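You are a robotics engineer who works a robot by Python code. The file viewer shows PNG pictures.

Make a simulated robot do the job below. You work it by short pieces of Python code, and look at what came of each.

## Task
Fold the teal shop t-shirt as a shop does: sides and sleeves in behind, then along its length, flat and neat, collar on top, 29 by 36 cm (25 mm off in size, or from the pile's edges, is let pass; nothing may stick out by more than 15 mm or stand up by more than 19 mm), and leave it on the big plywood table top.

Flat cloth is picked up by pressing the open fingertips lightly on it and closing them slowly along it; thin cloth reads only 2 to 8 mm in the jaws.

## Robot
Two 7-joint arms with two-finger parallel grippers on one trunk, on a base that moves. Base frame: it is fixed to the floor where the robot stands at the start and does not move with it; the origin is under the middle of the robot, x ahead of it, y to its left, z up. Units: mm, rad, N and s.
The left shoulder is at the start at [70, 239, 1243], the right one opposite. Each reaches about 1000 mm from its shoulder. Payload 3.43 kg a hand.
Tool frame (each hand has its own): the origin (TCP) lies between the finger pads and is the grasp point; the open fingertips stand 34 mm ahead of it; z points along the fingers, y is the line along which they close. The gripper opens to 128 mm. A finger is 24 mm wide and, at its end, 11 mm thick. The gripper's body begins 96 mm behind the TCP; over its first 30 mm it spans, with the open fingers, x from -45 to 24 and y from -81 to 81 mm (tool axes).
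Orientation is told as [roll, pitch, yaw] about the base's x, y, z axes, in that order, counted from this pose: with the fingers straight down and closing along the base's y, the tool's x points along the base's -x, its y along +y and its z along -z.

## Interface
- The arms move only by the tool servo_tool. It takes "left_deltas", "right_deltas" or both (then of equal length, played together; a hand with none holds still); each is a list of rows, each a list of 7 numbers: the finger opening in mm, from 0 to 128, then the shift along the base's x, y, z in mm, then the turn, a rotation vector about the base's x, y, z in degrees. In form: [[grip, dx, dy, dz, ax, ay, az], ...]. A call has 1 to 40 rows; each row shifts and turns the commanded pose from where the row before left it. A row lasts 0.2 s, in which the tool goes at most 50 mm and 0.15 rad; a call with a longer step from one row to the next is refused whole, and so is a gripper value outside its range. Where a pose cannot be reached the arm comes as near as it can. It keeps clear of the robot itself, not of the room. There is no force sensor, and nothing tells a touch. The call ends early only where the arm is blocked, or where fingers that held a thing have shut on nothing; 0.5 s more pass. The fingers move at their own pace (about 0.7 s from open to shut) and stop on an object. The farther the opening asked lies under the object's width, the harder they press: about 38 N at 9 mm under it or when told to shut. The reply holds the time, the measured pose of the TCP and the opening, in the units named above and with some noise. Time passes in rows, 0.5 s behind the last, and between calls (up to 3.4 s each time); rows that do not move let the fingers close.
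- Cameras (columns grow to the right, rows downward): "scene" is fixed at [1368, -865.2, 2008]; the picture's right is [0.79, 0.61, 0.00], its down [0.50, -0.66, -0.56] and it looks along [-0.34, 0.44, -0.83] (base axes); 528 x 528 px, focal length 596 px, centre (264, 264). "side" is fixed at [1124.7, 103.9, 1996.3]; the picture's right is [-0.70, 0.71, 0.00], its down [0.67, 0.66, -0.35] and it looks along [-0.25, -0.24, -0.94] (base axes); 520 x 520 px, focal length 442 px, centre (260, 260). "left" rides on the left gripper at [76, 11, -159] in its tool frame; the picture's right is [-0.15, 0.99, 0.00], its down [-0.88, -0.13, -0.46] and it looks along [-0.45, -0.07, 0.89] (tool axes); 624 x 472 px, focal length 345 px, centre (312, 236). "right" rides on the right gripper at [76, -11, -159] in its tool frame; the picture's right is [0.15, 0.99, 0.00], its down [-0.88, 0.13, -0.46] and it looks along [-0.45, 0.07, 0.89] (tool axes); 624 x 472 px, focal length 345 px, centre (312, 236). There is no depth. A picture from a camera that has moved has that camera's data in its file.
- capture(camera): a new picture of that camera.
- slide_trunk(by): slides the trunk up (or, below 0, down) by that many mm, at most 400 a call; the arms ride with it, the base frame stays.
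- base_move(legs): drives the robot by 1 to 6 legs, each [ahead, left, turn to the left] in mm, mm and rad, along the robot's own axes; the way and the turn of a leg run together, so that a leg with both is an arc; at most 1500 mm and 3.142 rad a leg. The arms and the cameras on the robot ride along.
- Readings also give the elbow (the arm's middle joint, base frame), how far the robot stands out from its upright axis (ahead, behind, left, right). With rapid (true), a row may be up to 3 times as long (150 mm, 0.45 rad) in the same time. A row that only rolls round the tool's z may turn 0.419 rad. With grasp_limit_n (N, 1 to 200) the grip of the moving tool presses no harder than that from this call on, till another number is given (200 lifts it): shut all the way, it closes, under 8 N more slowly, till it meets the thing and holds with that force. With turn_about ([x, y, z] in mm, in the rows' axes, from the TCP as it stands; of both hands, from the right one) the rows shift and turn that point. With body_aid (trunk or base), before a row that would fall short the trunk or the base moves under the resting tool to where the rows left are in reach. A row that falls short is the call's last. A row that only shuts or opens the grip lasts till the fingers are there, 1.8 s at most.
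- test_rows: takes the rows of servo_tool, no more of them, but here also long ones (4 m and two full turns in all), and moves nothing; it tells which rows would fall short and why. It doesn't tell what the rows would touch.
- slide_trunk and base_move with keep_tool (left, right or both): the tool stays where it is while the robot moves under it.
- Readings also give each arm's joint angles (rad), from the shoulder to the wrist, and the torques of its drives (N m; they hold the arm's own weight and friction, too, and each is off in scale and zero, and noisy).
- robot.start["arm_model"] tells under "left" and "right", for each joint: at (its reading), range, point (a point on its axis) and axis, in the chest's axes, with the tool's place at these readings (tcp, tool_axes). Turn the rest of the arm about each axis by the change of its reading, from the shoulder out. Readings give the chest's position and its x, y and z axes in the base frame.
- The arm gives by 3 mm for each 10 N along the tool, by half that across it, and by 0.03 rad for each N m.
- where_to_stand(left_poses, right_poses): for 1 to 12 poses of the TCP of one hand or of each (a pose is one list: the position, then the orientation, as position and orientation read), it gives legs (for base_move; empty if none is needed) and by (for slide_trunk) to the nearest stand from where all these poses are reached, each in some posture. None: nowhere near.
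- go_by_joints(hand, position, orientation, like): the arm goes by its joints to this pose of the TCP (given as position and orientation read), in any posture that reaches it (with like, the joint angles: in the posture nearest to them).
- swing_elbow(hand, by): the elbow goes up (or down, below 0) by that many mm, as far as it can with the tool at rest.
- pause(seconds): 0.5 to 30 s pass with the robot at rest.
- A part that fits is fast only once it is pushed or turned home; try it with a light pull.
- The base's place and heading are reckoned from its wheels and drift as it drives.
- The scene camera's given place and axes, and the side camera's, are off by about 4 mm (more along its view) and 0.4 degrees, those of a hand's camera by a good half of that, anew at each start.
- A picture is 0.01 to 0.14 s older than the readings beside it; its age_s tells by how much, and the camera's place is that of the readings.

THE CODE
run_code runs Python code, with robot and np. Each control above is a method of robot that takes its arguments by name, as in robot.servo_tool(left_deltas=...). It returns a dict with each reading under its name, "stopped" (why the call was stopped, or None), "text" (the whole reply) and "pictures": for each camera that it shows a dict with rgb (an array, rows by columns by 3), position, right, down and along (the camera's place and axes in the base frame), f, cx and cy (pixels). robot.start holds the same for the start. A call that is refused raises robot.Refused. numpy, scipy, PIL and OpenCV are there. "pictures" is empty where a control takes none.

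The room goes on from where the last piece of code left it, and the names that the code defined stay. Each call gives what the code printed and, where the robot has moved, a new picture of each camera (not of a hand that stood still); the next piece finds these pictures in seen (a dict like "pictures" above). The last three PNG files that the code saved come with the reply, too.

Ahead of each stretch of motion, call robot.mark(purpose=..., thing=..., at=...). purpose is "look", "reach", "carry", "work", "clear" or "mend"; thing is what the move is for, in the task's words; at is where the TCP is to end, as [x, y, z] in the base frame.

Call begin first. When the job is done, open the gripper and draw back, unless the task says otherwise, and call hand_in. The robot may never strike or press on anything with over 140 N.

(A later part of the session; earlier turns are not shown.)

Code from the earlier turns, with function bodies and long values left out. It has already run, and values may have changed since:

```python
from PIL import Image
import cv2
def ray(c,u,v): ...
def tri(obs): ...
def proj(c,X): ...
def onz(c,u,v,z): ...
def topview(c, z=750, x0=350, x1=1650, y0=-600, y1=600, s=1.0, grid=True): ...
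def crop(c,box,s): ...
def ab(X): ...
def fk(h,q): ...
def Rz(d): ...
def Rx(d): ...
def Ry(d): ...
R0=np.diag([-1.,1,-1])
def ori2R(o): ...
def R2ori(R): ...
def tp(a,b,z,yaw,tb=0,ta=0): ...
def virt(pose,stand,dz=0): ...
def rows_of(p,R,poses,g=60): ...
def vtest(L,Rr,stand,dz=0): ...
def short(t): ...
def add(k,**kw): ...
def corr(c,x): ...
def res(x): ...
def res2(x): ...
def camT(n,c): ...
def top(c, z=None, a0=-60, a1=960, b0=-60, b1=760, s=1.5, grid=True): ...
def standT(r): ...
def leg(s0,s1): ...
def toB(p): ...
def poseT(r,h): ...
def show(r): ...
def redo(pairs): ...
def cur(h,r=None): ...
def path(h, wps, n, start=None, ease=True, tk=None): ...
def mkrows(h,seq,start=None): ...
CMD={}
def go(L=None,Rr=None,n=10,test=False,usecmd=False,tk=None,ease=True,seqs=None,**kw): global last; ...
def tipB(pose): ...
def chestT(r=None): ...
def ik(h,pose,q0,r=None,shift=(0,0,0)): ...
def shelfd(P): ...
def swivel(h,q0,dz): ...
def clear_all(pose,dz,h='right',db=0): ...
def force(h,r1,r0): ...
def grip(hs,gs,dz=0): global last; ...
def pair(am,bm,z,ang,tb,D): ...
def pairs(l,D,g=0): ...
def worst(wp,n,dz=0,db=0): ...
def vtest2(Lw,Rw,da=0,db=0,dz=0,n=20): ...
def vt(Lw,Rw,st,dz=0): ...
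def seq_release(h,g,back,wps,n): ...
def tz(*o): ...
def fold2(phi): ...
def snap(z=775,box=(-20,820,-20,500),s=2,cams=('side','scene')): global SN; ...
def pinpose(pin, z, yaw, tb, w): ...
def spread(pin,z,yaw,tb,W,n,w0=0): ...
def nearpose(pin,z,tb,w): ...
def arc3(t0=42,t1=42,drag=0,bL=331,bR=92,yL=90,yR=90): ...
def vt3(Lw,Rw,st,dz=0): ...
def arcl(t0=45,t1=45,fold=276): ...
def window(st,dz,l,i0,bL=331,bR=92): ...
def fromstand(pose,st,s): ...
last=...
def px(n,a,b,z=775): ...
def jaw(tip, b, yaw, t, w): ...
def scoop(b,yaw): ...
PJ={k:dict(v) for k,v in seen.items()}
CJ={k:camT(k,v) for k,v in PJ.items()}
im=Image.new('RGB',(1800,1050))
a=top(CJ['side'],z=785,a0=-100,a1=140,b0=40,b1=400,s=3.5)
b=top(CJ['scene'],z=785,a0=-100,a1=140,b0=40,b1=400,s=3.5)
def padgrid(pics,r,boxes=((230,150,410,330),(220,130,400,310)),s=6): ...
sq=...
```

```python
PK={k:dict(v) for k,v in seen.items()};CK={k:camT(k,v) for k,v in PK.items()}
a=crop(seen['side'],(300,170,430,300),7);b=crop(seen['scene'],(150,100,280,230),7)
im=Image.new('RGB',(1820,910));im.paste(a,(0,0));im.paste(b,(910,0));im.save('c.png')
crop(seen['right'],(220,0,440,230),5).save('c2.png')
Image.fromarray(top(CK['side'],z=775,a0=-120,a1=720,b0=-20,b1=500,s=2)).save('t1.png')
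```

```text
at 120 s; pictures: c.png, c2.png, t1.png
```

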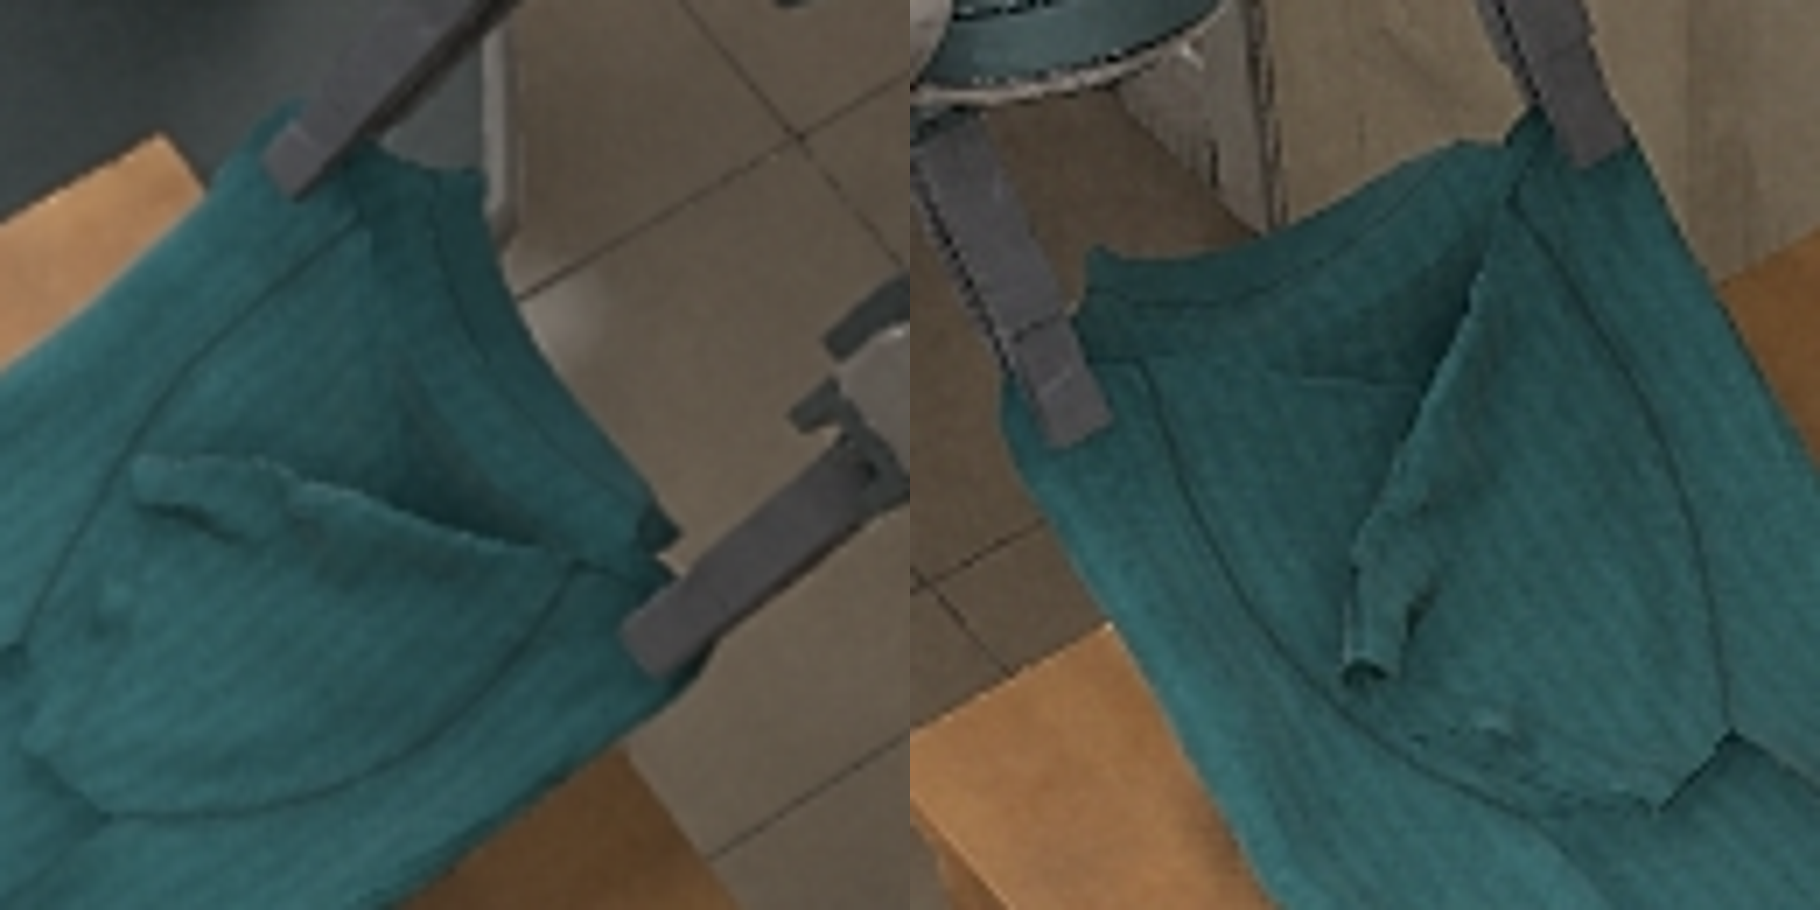

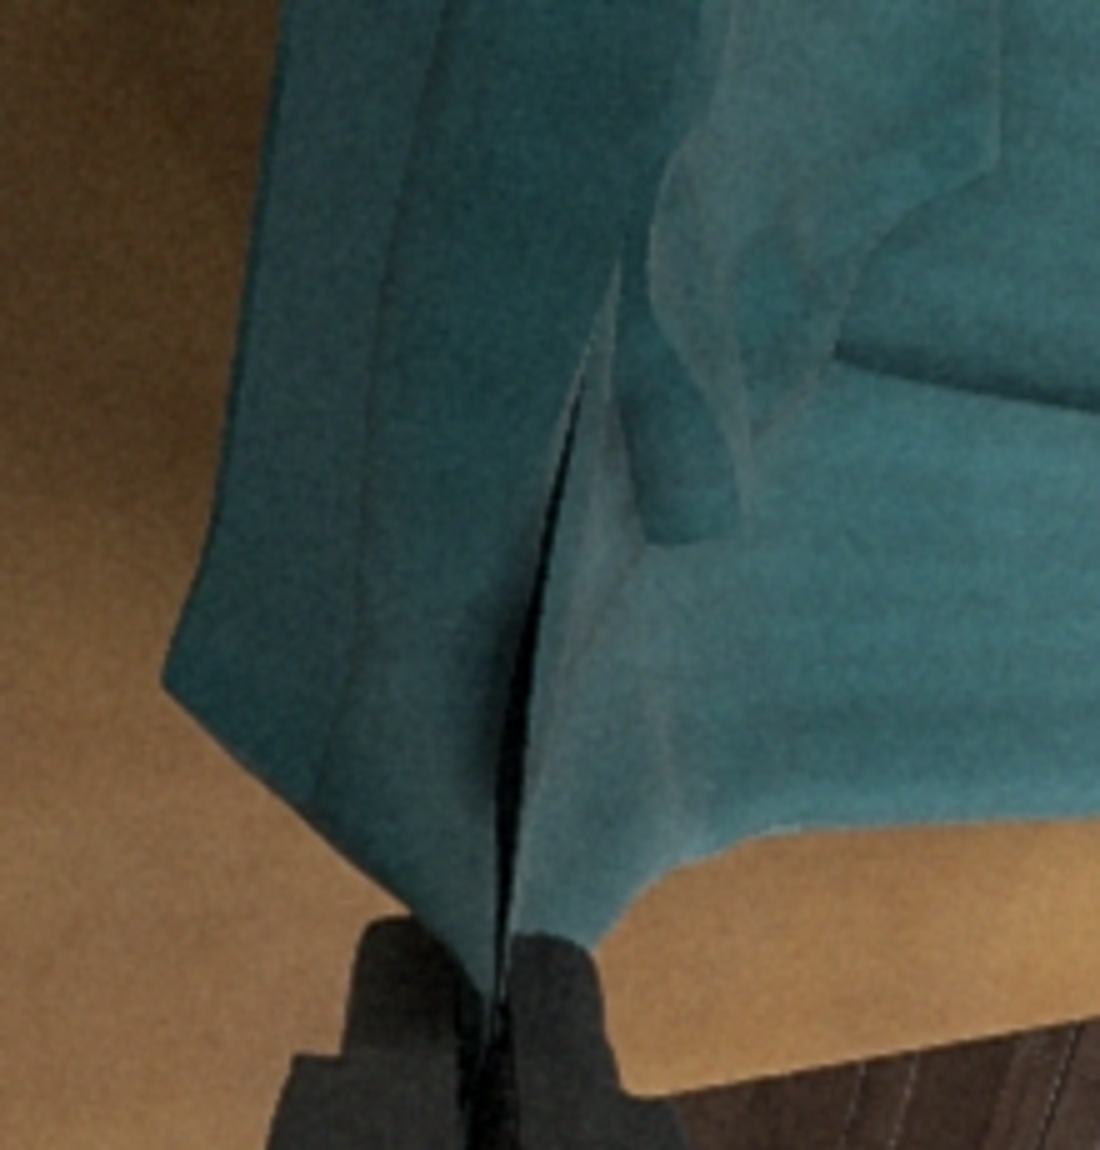

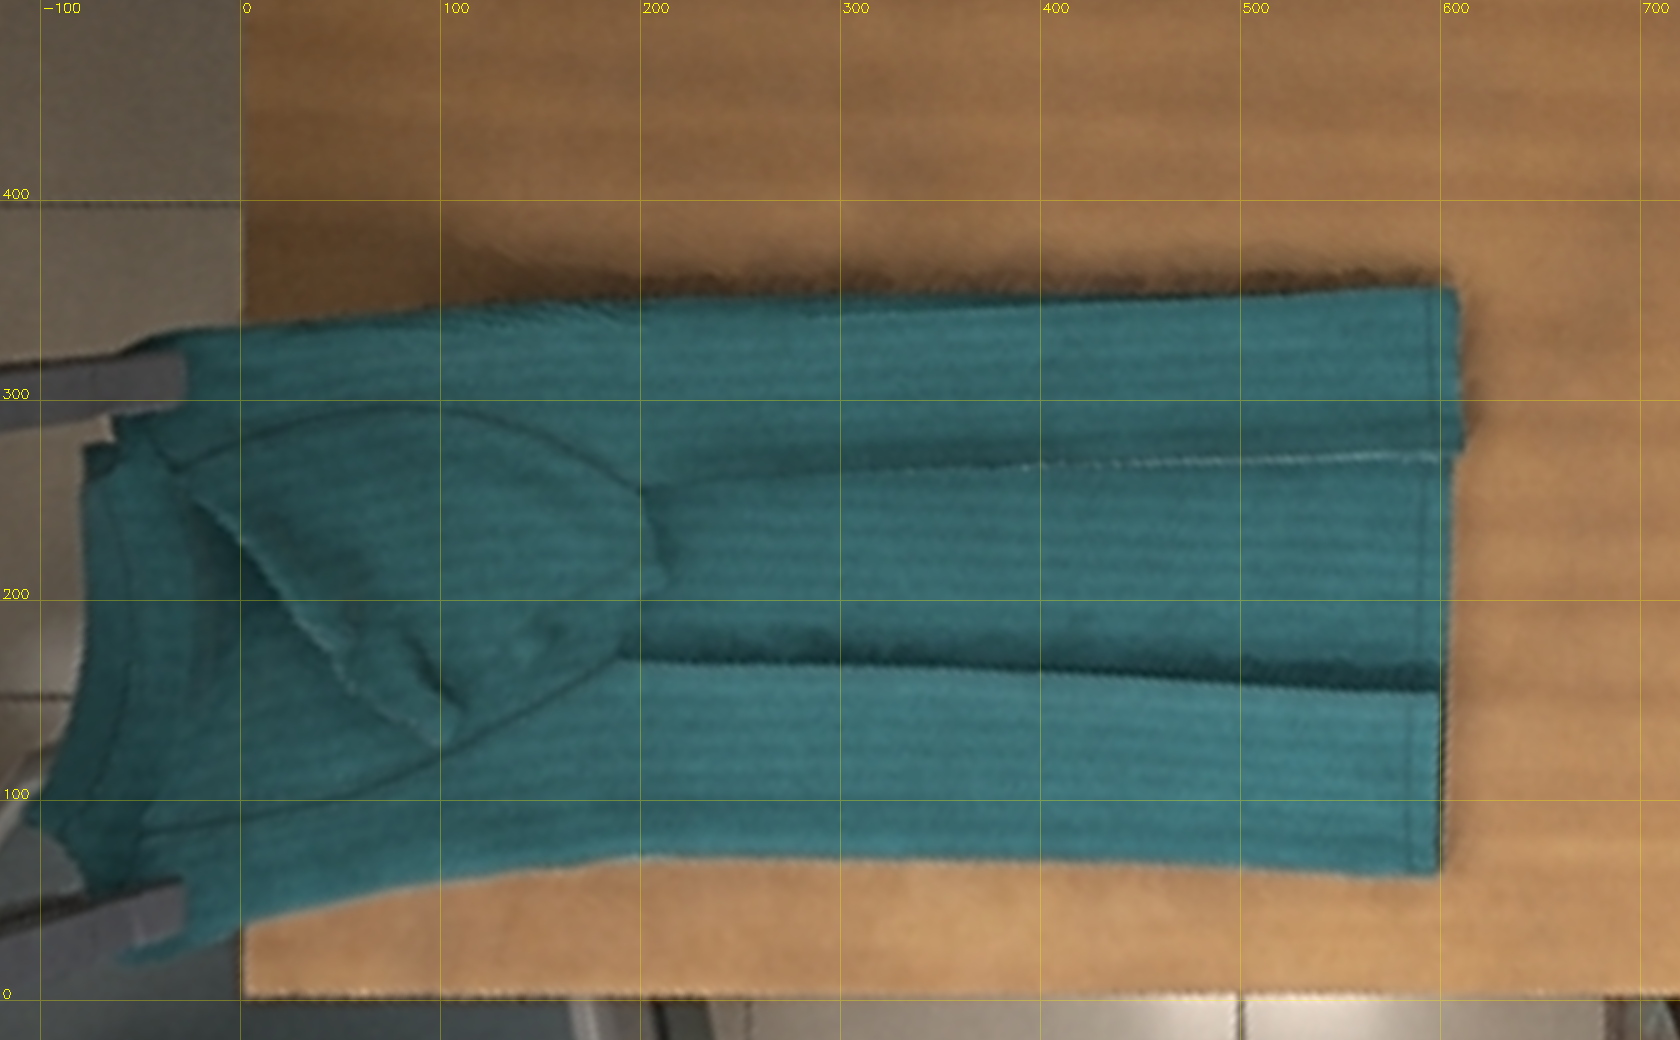

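```python
def sp(a,b,z,t,splay,yaw):
    # lean t to +a ; splay>0: fingers lean to -b (wrist to +b)
    R=Ry(-t)@Rx(-splay)@Rz(yaw)@R0
    return np.array([a,b,z],float)-34*R[:,2],R
Lw=[(sp(85,331,975,25,4,270),0),(sp(165,332,1030,14,6,270),0)];Rw=[(sp(85,92.5,975,25,-2,-90),0),(sp(165,92,1030,14,-3,-90),0)]
go(Lw,Rw,n=12,usecmd=True,test=True)
prev=last
robot.mark(purpose='work',thing='teal t-shirt, fold along its length',at=toB([157,335,1063]))
go(Lw,Rw,n=12,usecmd=True)
```

```text
test [(np.float64(23.1), np.float64(2.6)), (np.float64(23.1), np.float64(2.5))] every row is in reach
[(np.float64(23.1), np.float64(2.6)), (np.float64(23.1), np.float64(2.5))]
t 123.7 stopped None stand [-229.6 -287.8   55.3] chest z 1232.0
left tip [ 165.3  333.1 1029.5] z [ 0.24  -0.107 -0.965] gap 4.0 elbow [-238.  308. 1289.] q [1.714, 0.339, -1.662, 1.258, -1.311, 1.332, 1.489] tau [30.28, -1.66, 8.46, -4.1, -0.07, -0.2, -0.34]
right tip [ 165.3   92.5 1029.8] z [ 0.247  0.053 -0.968] gap 4.1 elbow [ 358. -136. 1338.] q [1.848, 0.436, -1.726, 2.075, -1.55, 1.6, 0.998] tau [23.33, 0.28, 9.88, -0.72, -0.35, 0.39, 0.1]
at 124 s; pictures: scene, right, left, side
```

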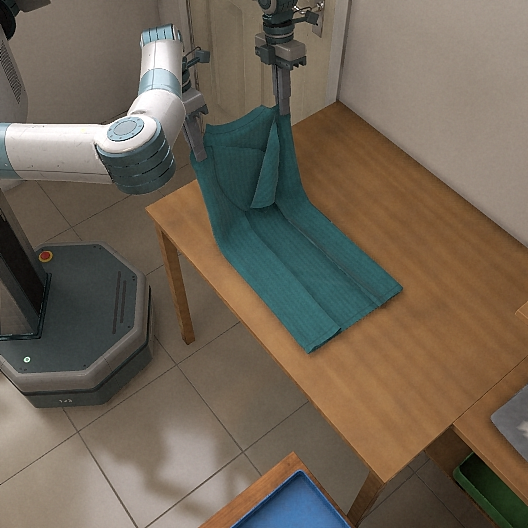

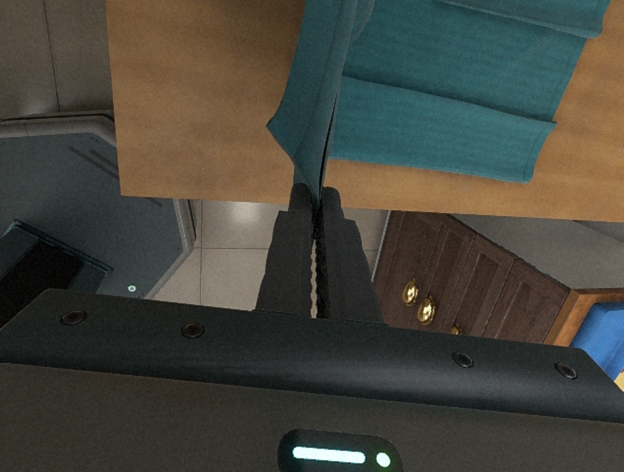

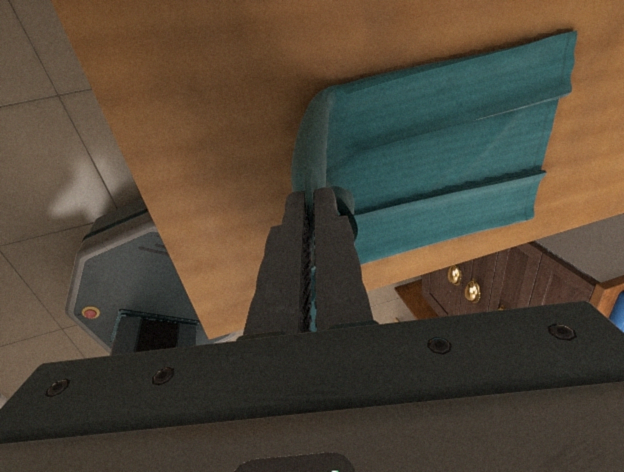

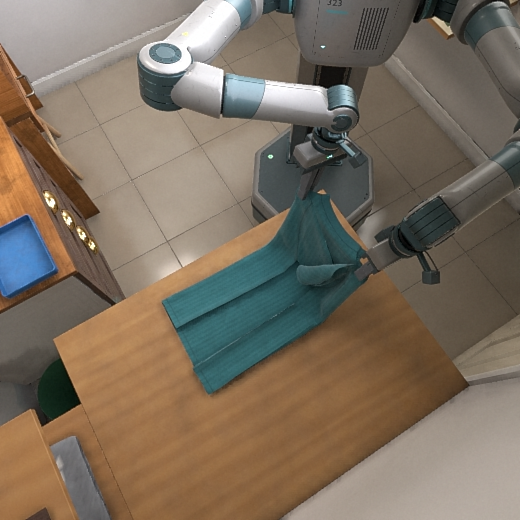

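```python
PL={k:dict(v) for k,v in seen.items()};CL={k:camT(k,v) for k,v in PL.items()}
a=crop(seen['side'],(255,180,395,320),7);b=crop(seen['scene'],(180,100,320,240),7)
im=Image.new('RGB',(1960,980));im.paste(a,(0,0));im.paste(b,(980,0))
Image.fromarray(np.clip((np.array(im)/255)**.75*290,0,255).astype('uint8')).save('c.png')
a=crop(seen['right'],(240,0,420,220),5);b=crop(seen['left'],(250,70,430,290),5)
im=Image.new('RGB',(1800,1100));im.paste(a,(0,0));im.paste(b,(900,0));im.save('c2.png')
```

```text
at 124 s; pictures: c.png, c2.png
```

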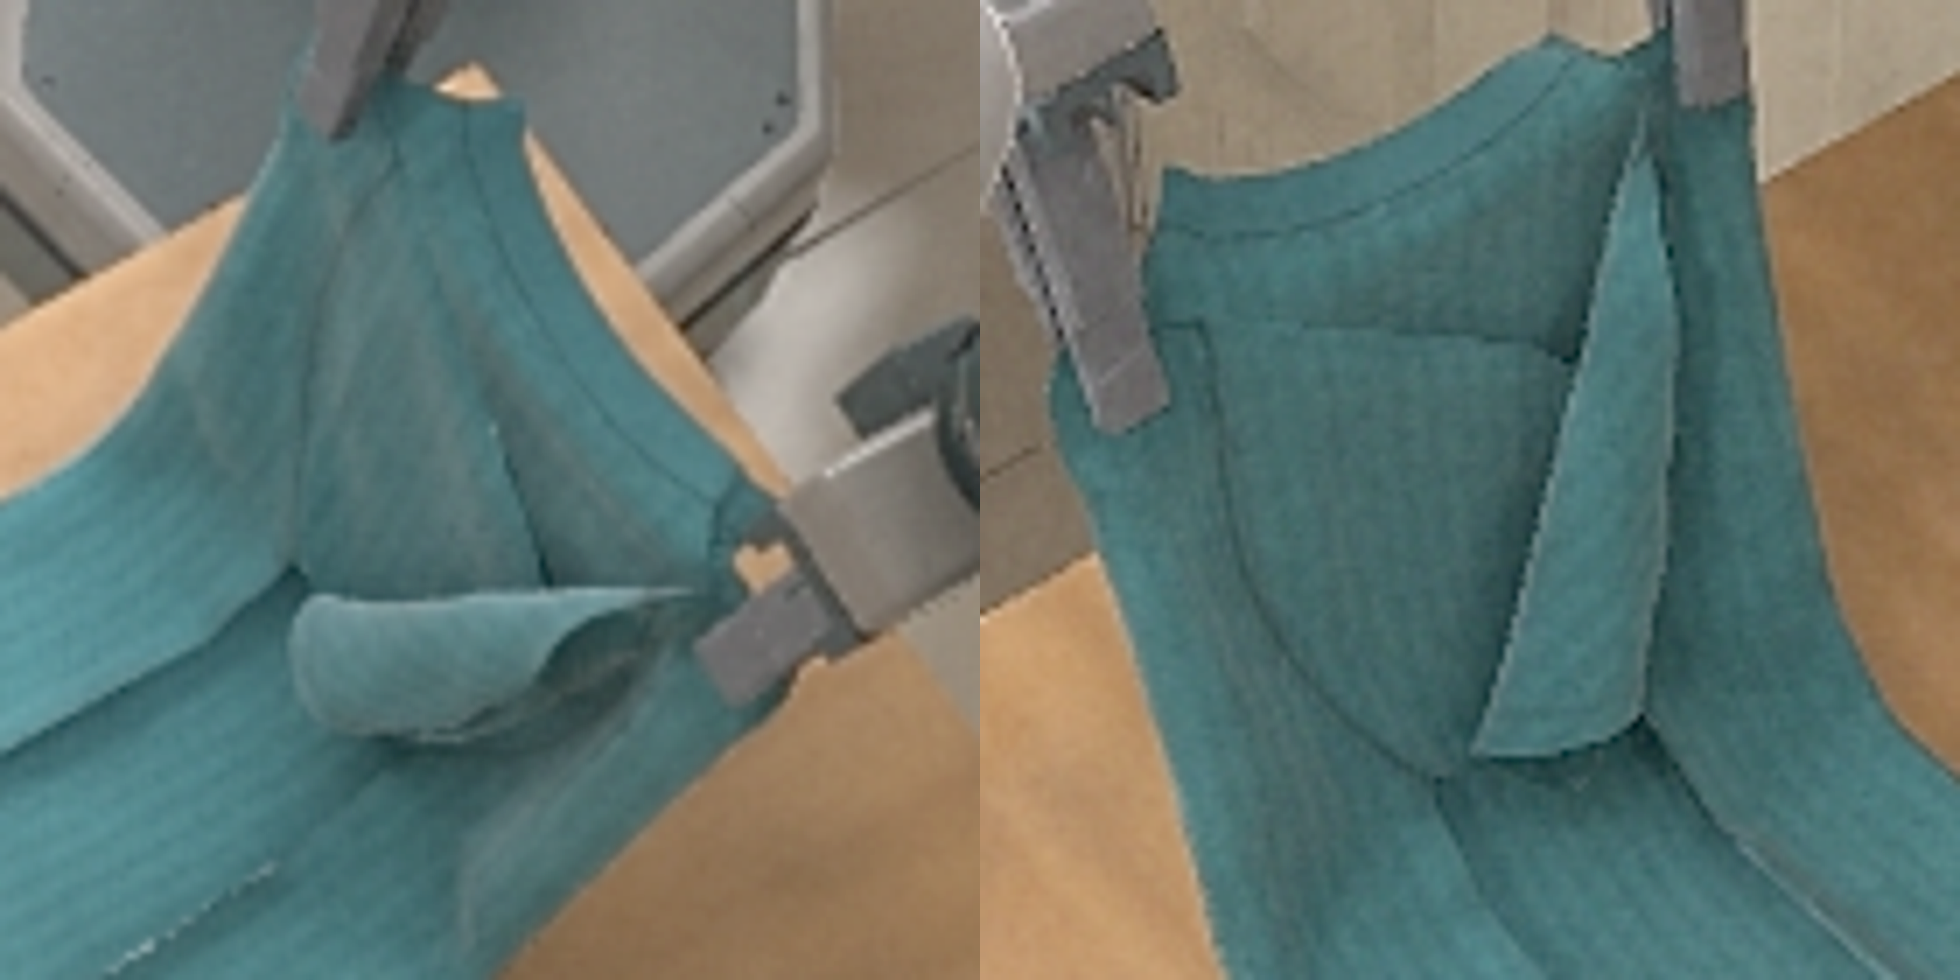

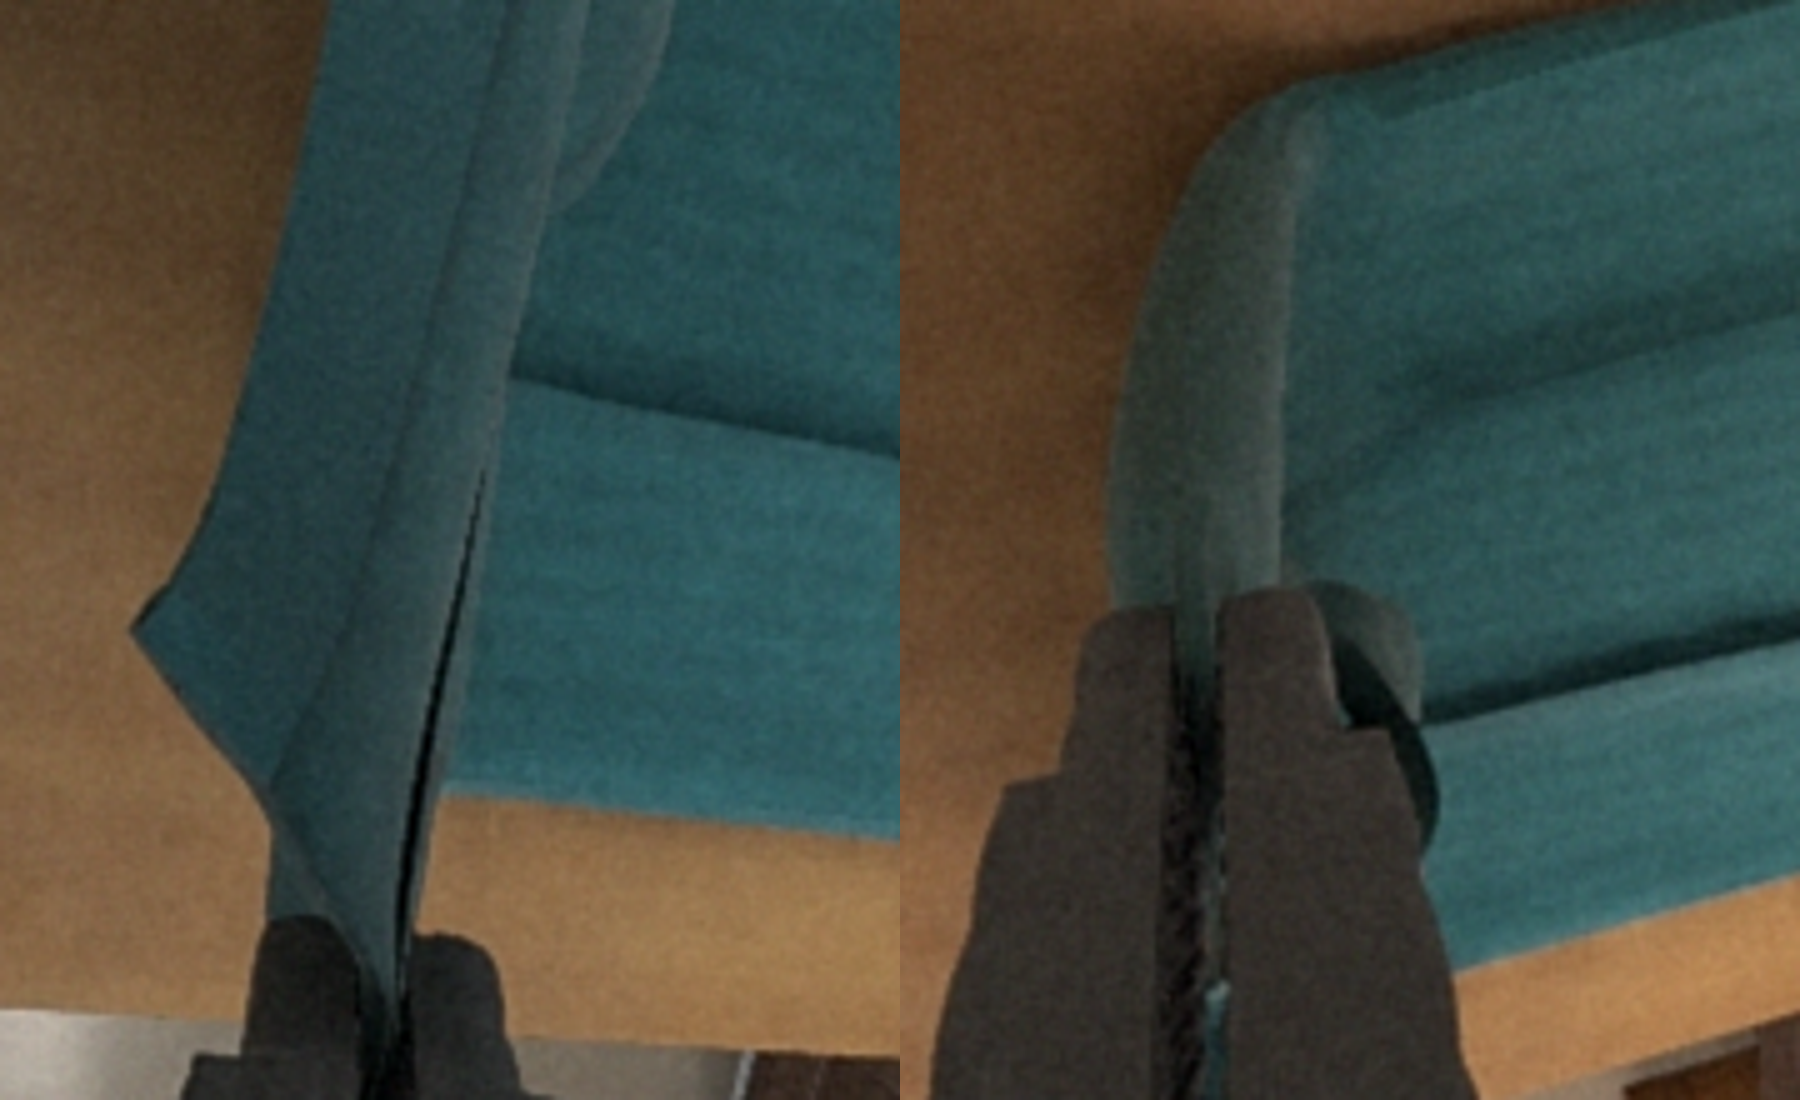

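```python
M_=(85,-400,60);B_=(318,-270,60)
cl,cr=CMD['left'],CMD['right']
L3=[(sp(250,332,1048,0,6,270),0),(sp(330,332,1000,-12,5,270),0)];R3=[(sp(250,92,1048,0,-3,-90),0),(sp(330,92,1000,-12,-3,-90),0)]
vt([(cl,0)]+L3,[(cr,0)]+R3,M_)
L4=[L3[-1],(sp(410,331,925,-26,4,270),0),(sp(480,330,855,-38,3,270),0),(sp(530,329,803,-48,2,270),0),(sp(590,329,835,-42,0,270),0)]
R4=[R3[-1],(sp(410,91,925,-26,-2,-90),0),(sp(480,90,855,-38,-2,-90),0),(sp(530,89,803,-48,-1,-90),0),(sp(590,89,835,-42,0,-90),0)]
vt(L4,R4,B_);vt(L4,R4,(335,-270,58));vt(L4,R4,(350,-280,58))
```

```text
(85, -400, 60) 0 every row is in reach
(318, -270, 60) 0 every row is in reach
(335, -270, 58) 0 every row is in reach
(350, -280, 58) 0 every row is in reach
at 129 s; pictures: scene, side
```

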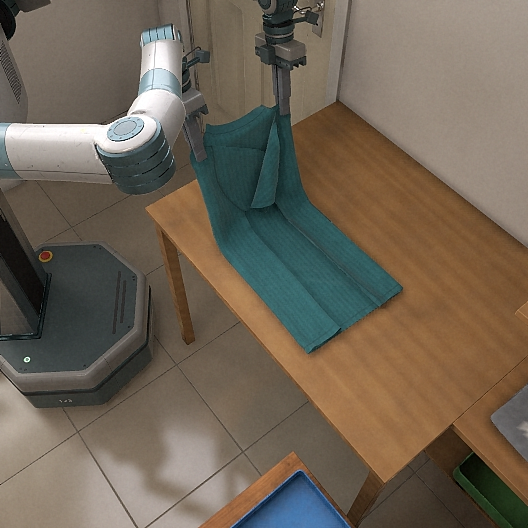

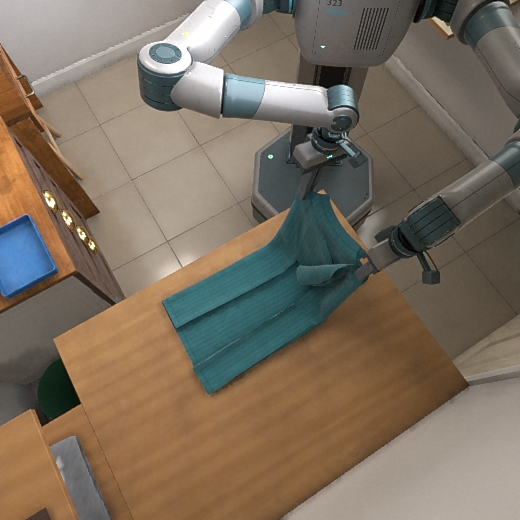

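```python
robot.mark(purpose='work',thing='teal t-shirt, fold along its length',at=toB([555,329,826]))
s=standT(last)
last=robot.base_move(legs=[leg(s,M_)],keep_tool='both');show(last)
```

```text
t 136.6 stopped None stand [  82.5 -394.7   60. ] chest z 1233.0
left tip [ 153.5  339.4 1029.3] z [ 0.246 -0.098 -0.964] gap 4.0 elbow [-208.  196. 1276.] q [1.721, 0.873, -1.648, 1.511, -1.29, 1.424, 1.141] tau [25.77, -3.88, 9.59, -3.25, -0.14, -0.36, -0.22]
right tip [ 154.8   98.3 1029.9] z [ 0.244  0.052 -0.968] gap 4.1 elbow [ 401.  -45. 1340.] q [1.841, -0.251, -1.662, 1.593, -1.431, 1.632, 1.283] tau [22.96, 5.98, 9.5, -1.2, -0.49, 0.22, 0.07]
at 137 s; pictures: scene, right, left, side
```

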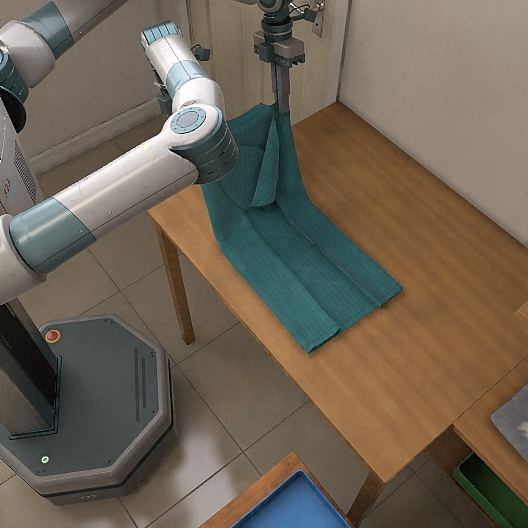

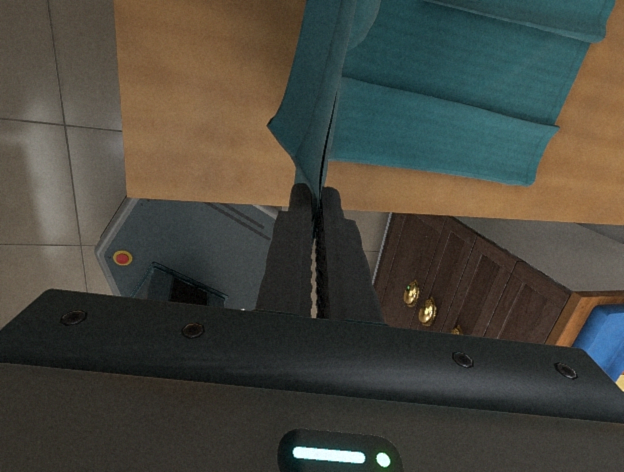

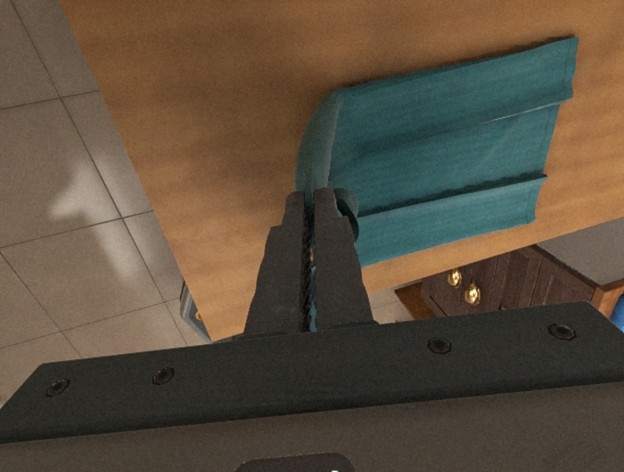

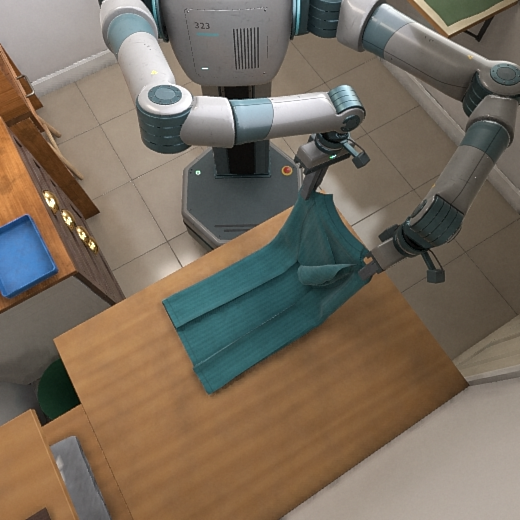

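```python
cr_=camT('right',seen['right']);cl_=camT('left',seen['left'])
p1=onz(cr_,127.5,196.5,769);p2=onz(cl_,212,341,769);p3=onz(cl_,62,0,769);p4=onz(cr_,623,222.5,769)
print(p1,p2,p3,p4,onz(cr_,532,185,774),onz(cl_,577,38,774))
redo([((0,0),p1[:2]),((0,p3[1]-p1[1]),p3[:2]),((p4[0]-p1[0],0),p4[:2])]);show(last)
L3=[(sp(245,332,1046,1,6,270),0),(sp(305,332,1018,-9,5,270),0)];R3=[(sp(245,91.5,1046,1,-3,-90),0),(sp(305,91.5,1018,-9,-3,-90),0)]
go(L3,R3,n=10,test=True)
```

```text
[ -1.42070535   2.2814764  769.        ] [ -1.49414362   7.40498104 769.        ] [-5.18621304e-02  4.82993566e+02  7.69000000e+02] [874.18693208   8.37723134 769.        ] [607.1678963   65.79308086 774.        ] [606.13714065 358.14107435 774.        ]
shift [-0.2  2.9  0. ] turn 0.27 res 2.4
t 136.6 stopped None stand [  80.8 -398.    59.7] chest z 1233.0
left tip [ 155.3  335.7 1029.3] z [ 0.246 -0.1   -0.964] gap 4.0 elbow [-207.  194. 1276.] q [1.721, 0.873, -1.648, 1.511, -1.29, 1.424, 1.141] tau [25.77, -3.88, 9.59, -3.25, -0.14, -0.36, -0.22]
right tip [ 155.5   94.6 1029.9] z [ 0.245  0.051 -0.968] gap 4.1 elbow [ 401.  -50. 1340.] q [1.841, -0.251, -1.662, 1.593, -1.431, 1.632, 1.283] tau [22.96, 5.98, 9.5, -1.2, -0.49, 0.22, 0.07]
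test [(np.float64(22.3), np.float64(3.1)), (np.float64(22.2), np.float64(3.1))] every row is in reach
at 137 s; pictures: scene, side
```

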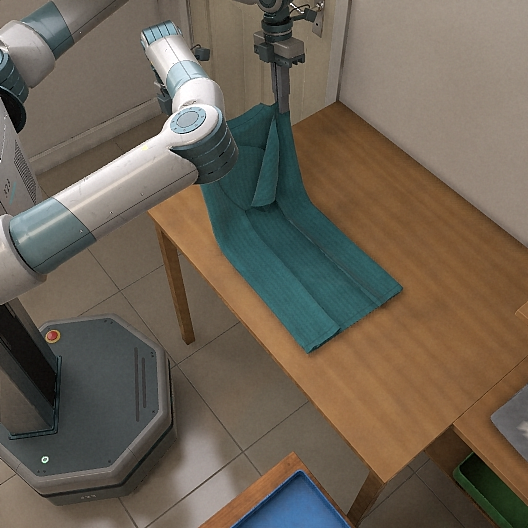

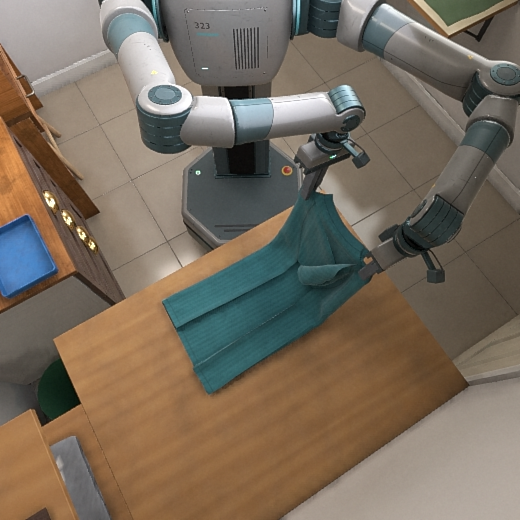

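```python
robot.mark(purpose='work',thing='teal t-shirt, fold along its length',at=toB([555,329,826]))
go(L3,R3,n=10)
if last['stopped'] is None:
    s=standT(last);B_=(322,-272,59)
    last=robot.base_move(legs=[leg(s,B_)],keep_tool='both');show(last)
```

```text
[(np.float64(22.3), np.float64(3.1)), (np.float64(22.2), np.float64(3.1))]
t 139.5 stopped None stand [  80.7 -398.1   59.7] chest z 1233.1
left tip [ 305.5  332.1 1017.9] z [-0.155 -0.081 -0.985] gap 4.0 elbow [  49.  184. 1292.] q [1.724, 0.265, -1.768, 0.913, -1.347, 1.71, 1.166] tau [31.3, -2.29, 6.47, -4.64, -0.23, 0.23, -0.26]
right tip [ 305.9   91.  1018.3] z [-0.156  0.055 -0.986] gap 4.1 elbow [ 608. -141. 1276.] q [1.672, 0.281, -1.552, 1.798, -1.431, 1.433, 0.993] tau [26.3, 0.9, 10.09, -0.68, -0.24, 0.04, 0.13]
t 146.0 stopped None stand [ 319.5 -277.3   59.1] chest z 1232.2
left tip [ 299.2  329.2 1017.4] z [-0.153 -0.088 -0.984] gap 4.0 elbow [   5.  306. 1304.] q [1.855, 0.935, -1.806, 1.969, -1.337, 1.66, 1.552] tau [20.85, -5.69, 8.7, -4.08, -0.04, 0.16, -0.28]
right tip [ 300.2   88.9 1018. ] z [-0.156  0.052 -0.986] gap 4.1 elbow [ 681.   69. 1304.] q [1.74, -0.168, -1.534, 2.035, -1.491, 1.354, 1.674] tau [19.61, 3.64, 10.11, 0.01, -0.4, -0.21, 0.09]
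at 146 s; pictures: scene, right, left, side
```

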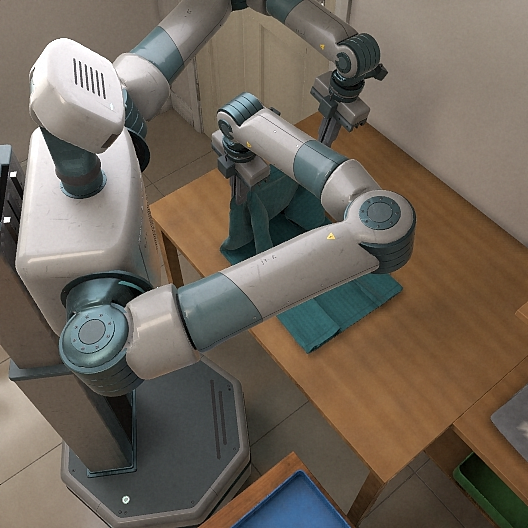

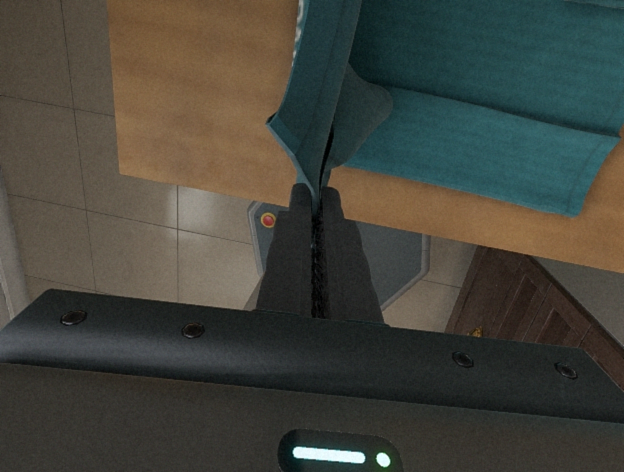

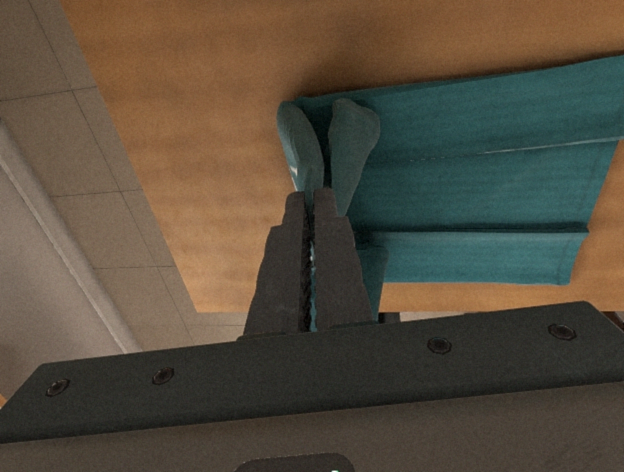

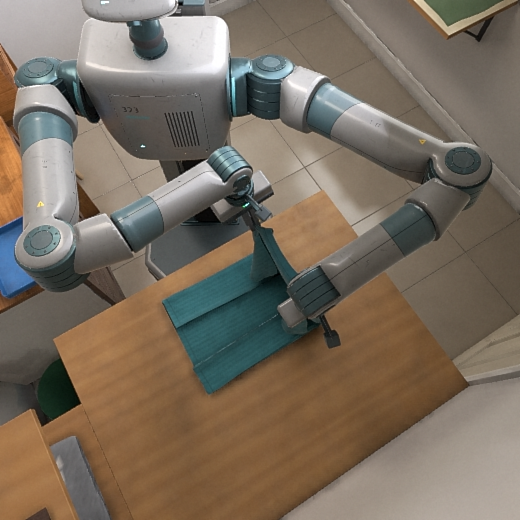

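```python
PM={k:dict(v) for k,v in seen.items()};CM={k:camT(k,v) for k,v in PM.items()}
def br(im,g=.7,k=300): return Image.fromarray(np.clip((np.array(im)/255)**g*k,0,255).astype('uint8'))
a=crop(seen['side'],(220,215,350,345),7);b=crop(seen['scene'],(205,150,335,280),7)
im=Image.new('RGB',(1820,910));im.paste(a,(0,0));im.paste(b,(910,0));br(im).save('c.png')
a=crop(seen['right'],(240,0,440,230),4);b=crop(seen['left'],(250,80,450,330),4)
im=Image.new('RGB',(1600,1000));im.paste(a,(0,0));im.paste(b,(800,0));br(im).save('c2.png')
print(onz(CM['right'],119,174,769),onz(CM['left'],198,312,769),onz(CM['right'],577,216,774),onz(CM['left'],569,284,774))
for z in(790,820,850): print(z,'N cone',onz(CM['left'],340,99,z).round(0),onz(CM['left'],380,118,z).round(0),'F cone',onz(CM['right'],393,100,z).round(0),onz(CM['left'],387,250,z).round(0))
```

```text
[ -6.59733594  -5.62938837 769.        ] [-3.85750445e+00  2.99644257e-01  7.69000000e+02] [597.28915497  55.89490313 774.        ] [596.30668409  54.85082093 774.        ]
790 N cone [301. 346. 790.] [344. 320. 790.] F cone [348. 150. 790.] [345. 138. 790.]
820 N cone [304. 352. 820.] [344. 328. 820.] F cone [346. 151. 820.] [345. 159. 820.]
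850 N cone [307. 358. 850.] [343. 336. 850.] F cone [344. 151. 850.] [344. 180. 850.]
at 146 s; pictures: c.png, c2.png
```

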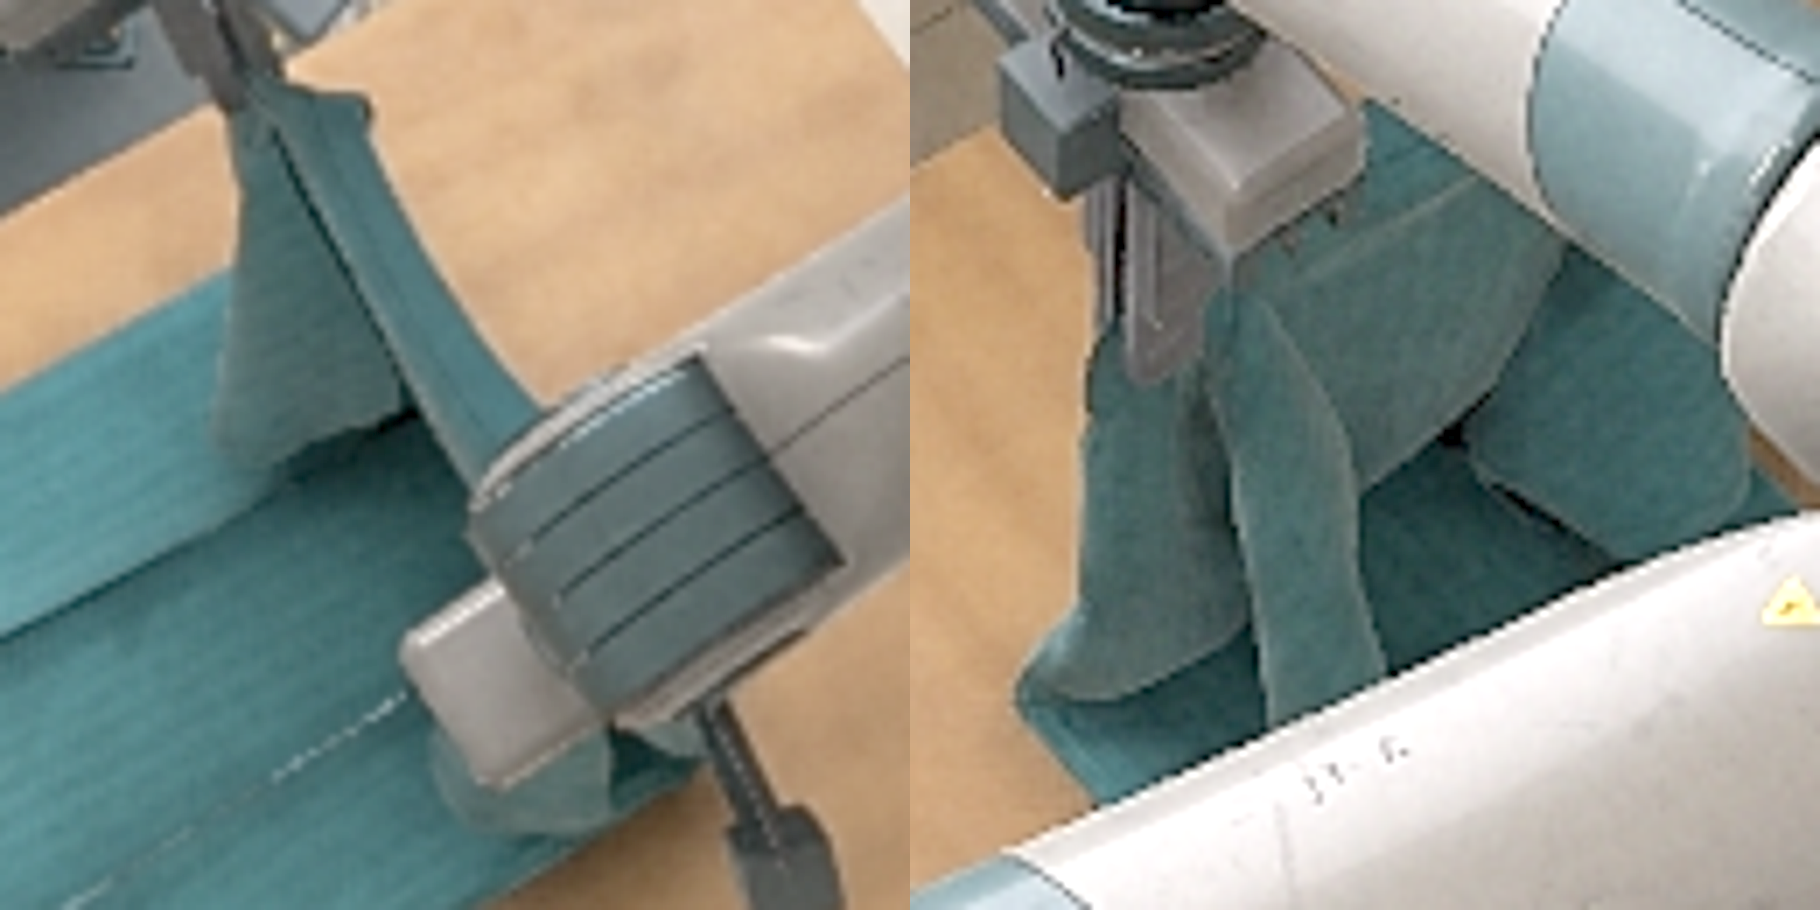

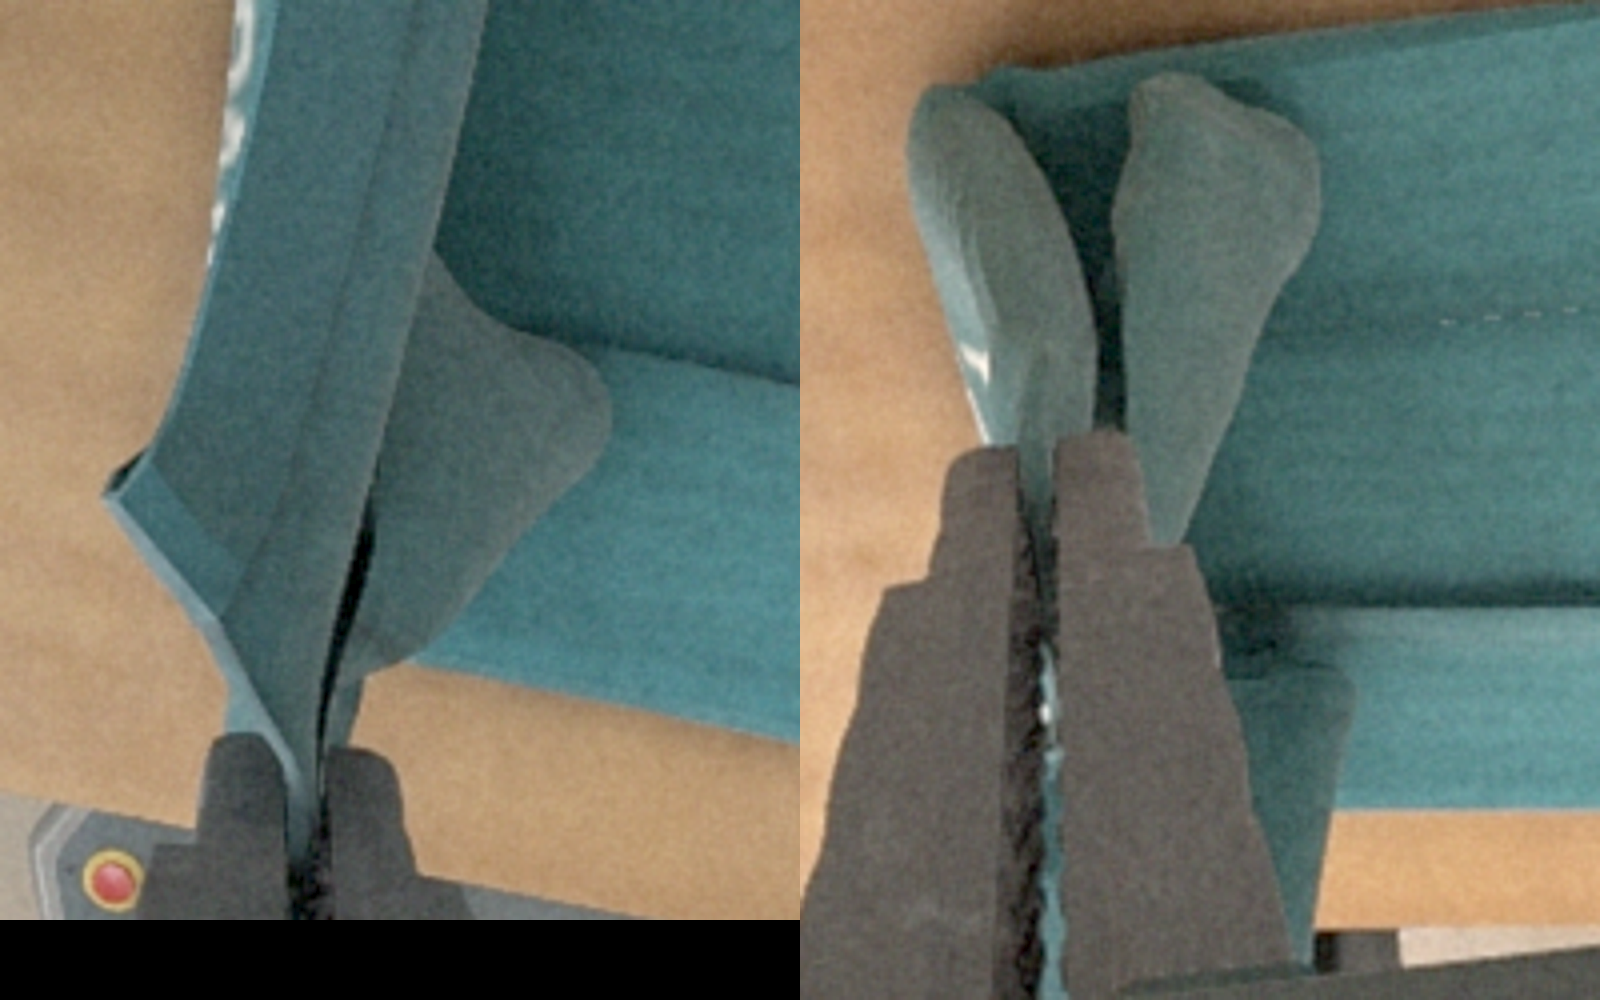

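```python
import inspect
redo([((0,0),(-5,-3)),((600,62),(597,55.5))])
for h in('left','right'):
    p,R=cur(h);print(h,(p+34*R[:,2]).round(1),R[:,2].round(3),R[:,1].round(3))
print(standT(last))
PP={k:robot.capture(camera=k)['pictures'][k] for k in('scene','side','left','right')}
def up(im,s): return np.array(Image.fromarray(im.astype('uint8')).resize((int(im.shape[1]*s),int(im.shape[0]*s)),Image.LANCZOS))
Image.fromarray(np.hstack([up(PP['scene']['rgb'],1.8)[:936],up(PP['side']['rgb'],1.8)])).save('a.png')
Image.fromarray(np.hstack([up(PP['left']['rgb'],1.5),up(PP['right']['rgb'],1.5)])).save('b.png')
```

```text
shift [-4.2 -2.9  0. ] turn -0.35 res 0.8
left [ 301.4  333.9 1017.4] [-0.153 -0.089 -0.984] [ 0.988  0.005 -0.154]
right [ 303.8   93.7 1018. ] [-0.157  0.051 -0.986] [ 0.988  0.011 -0.156]
[ 325.32215915 -272.41429492   59.48977442]
at 147 s; pictures: a.png, b.png
```

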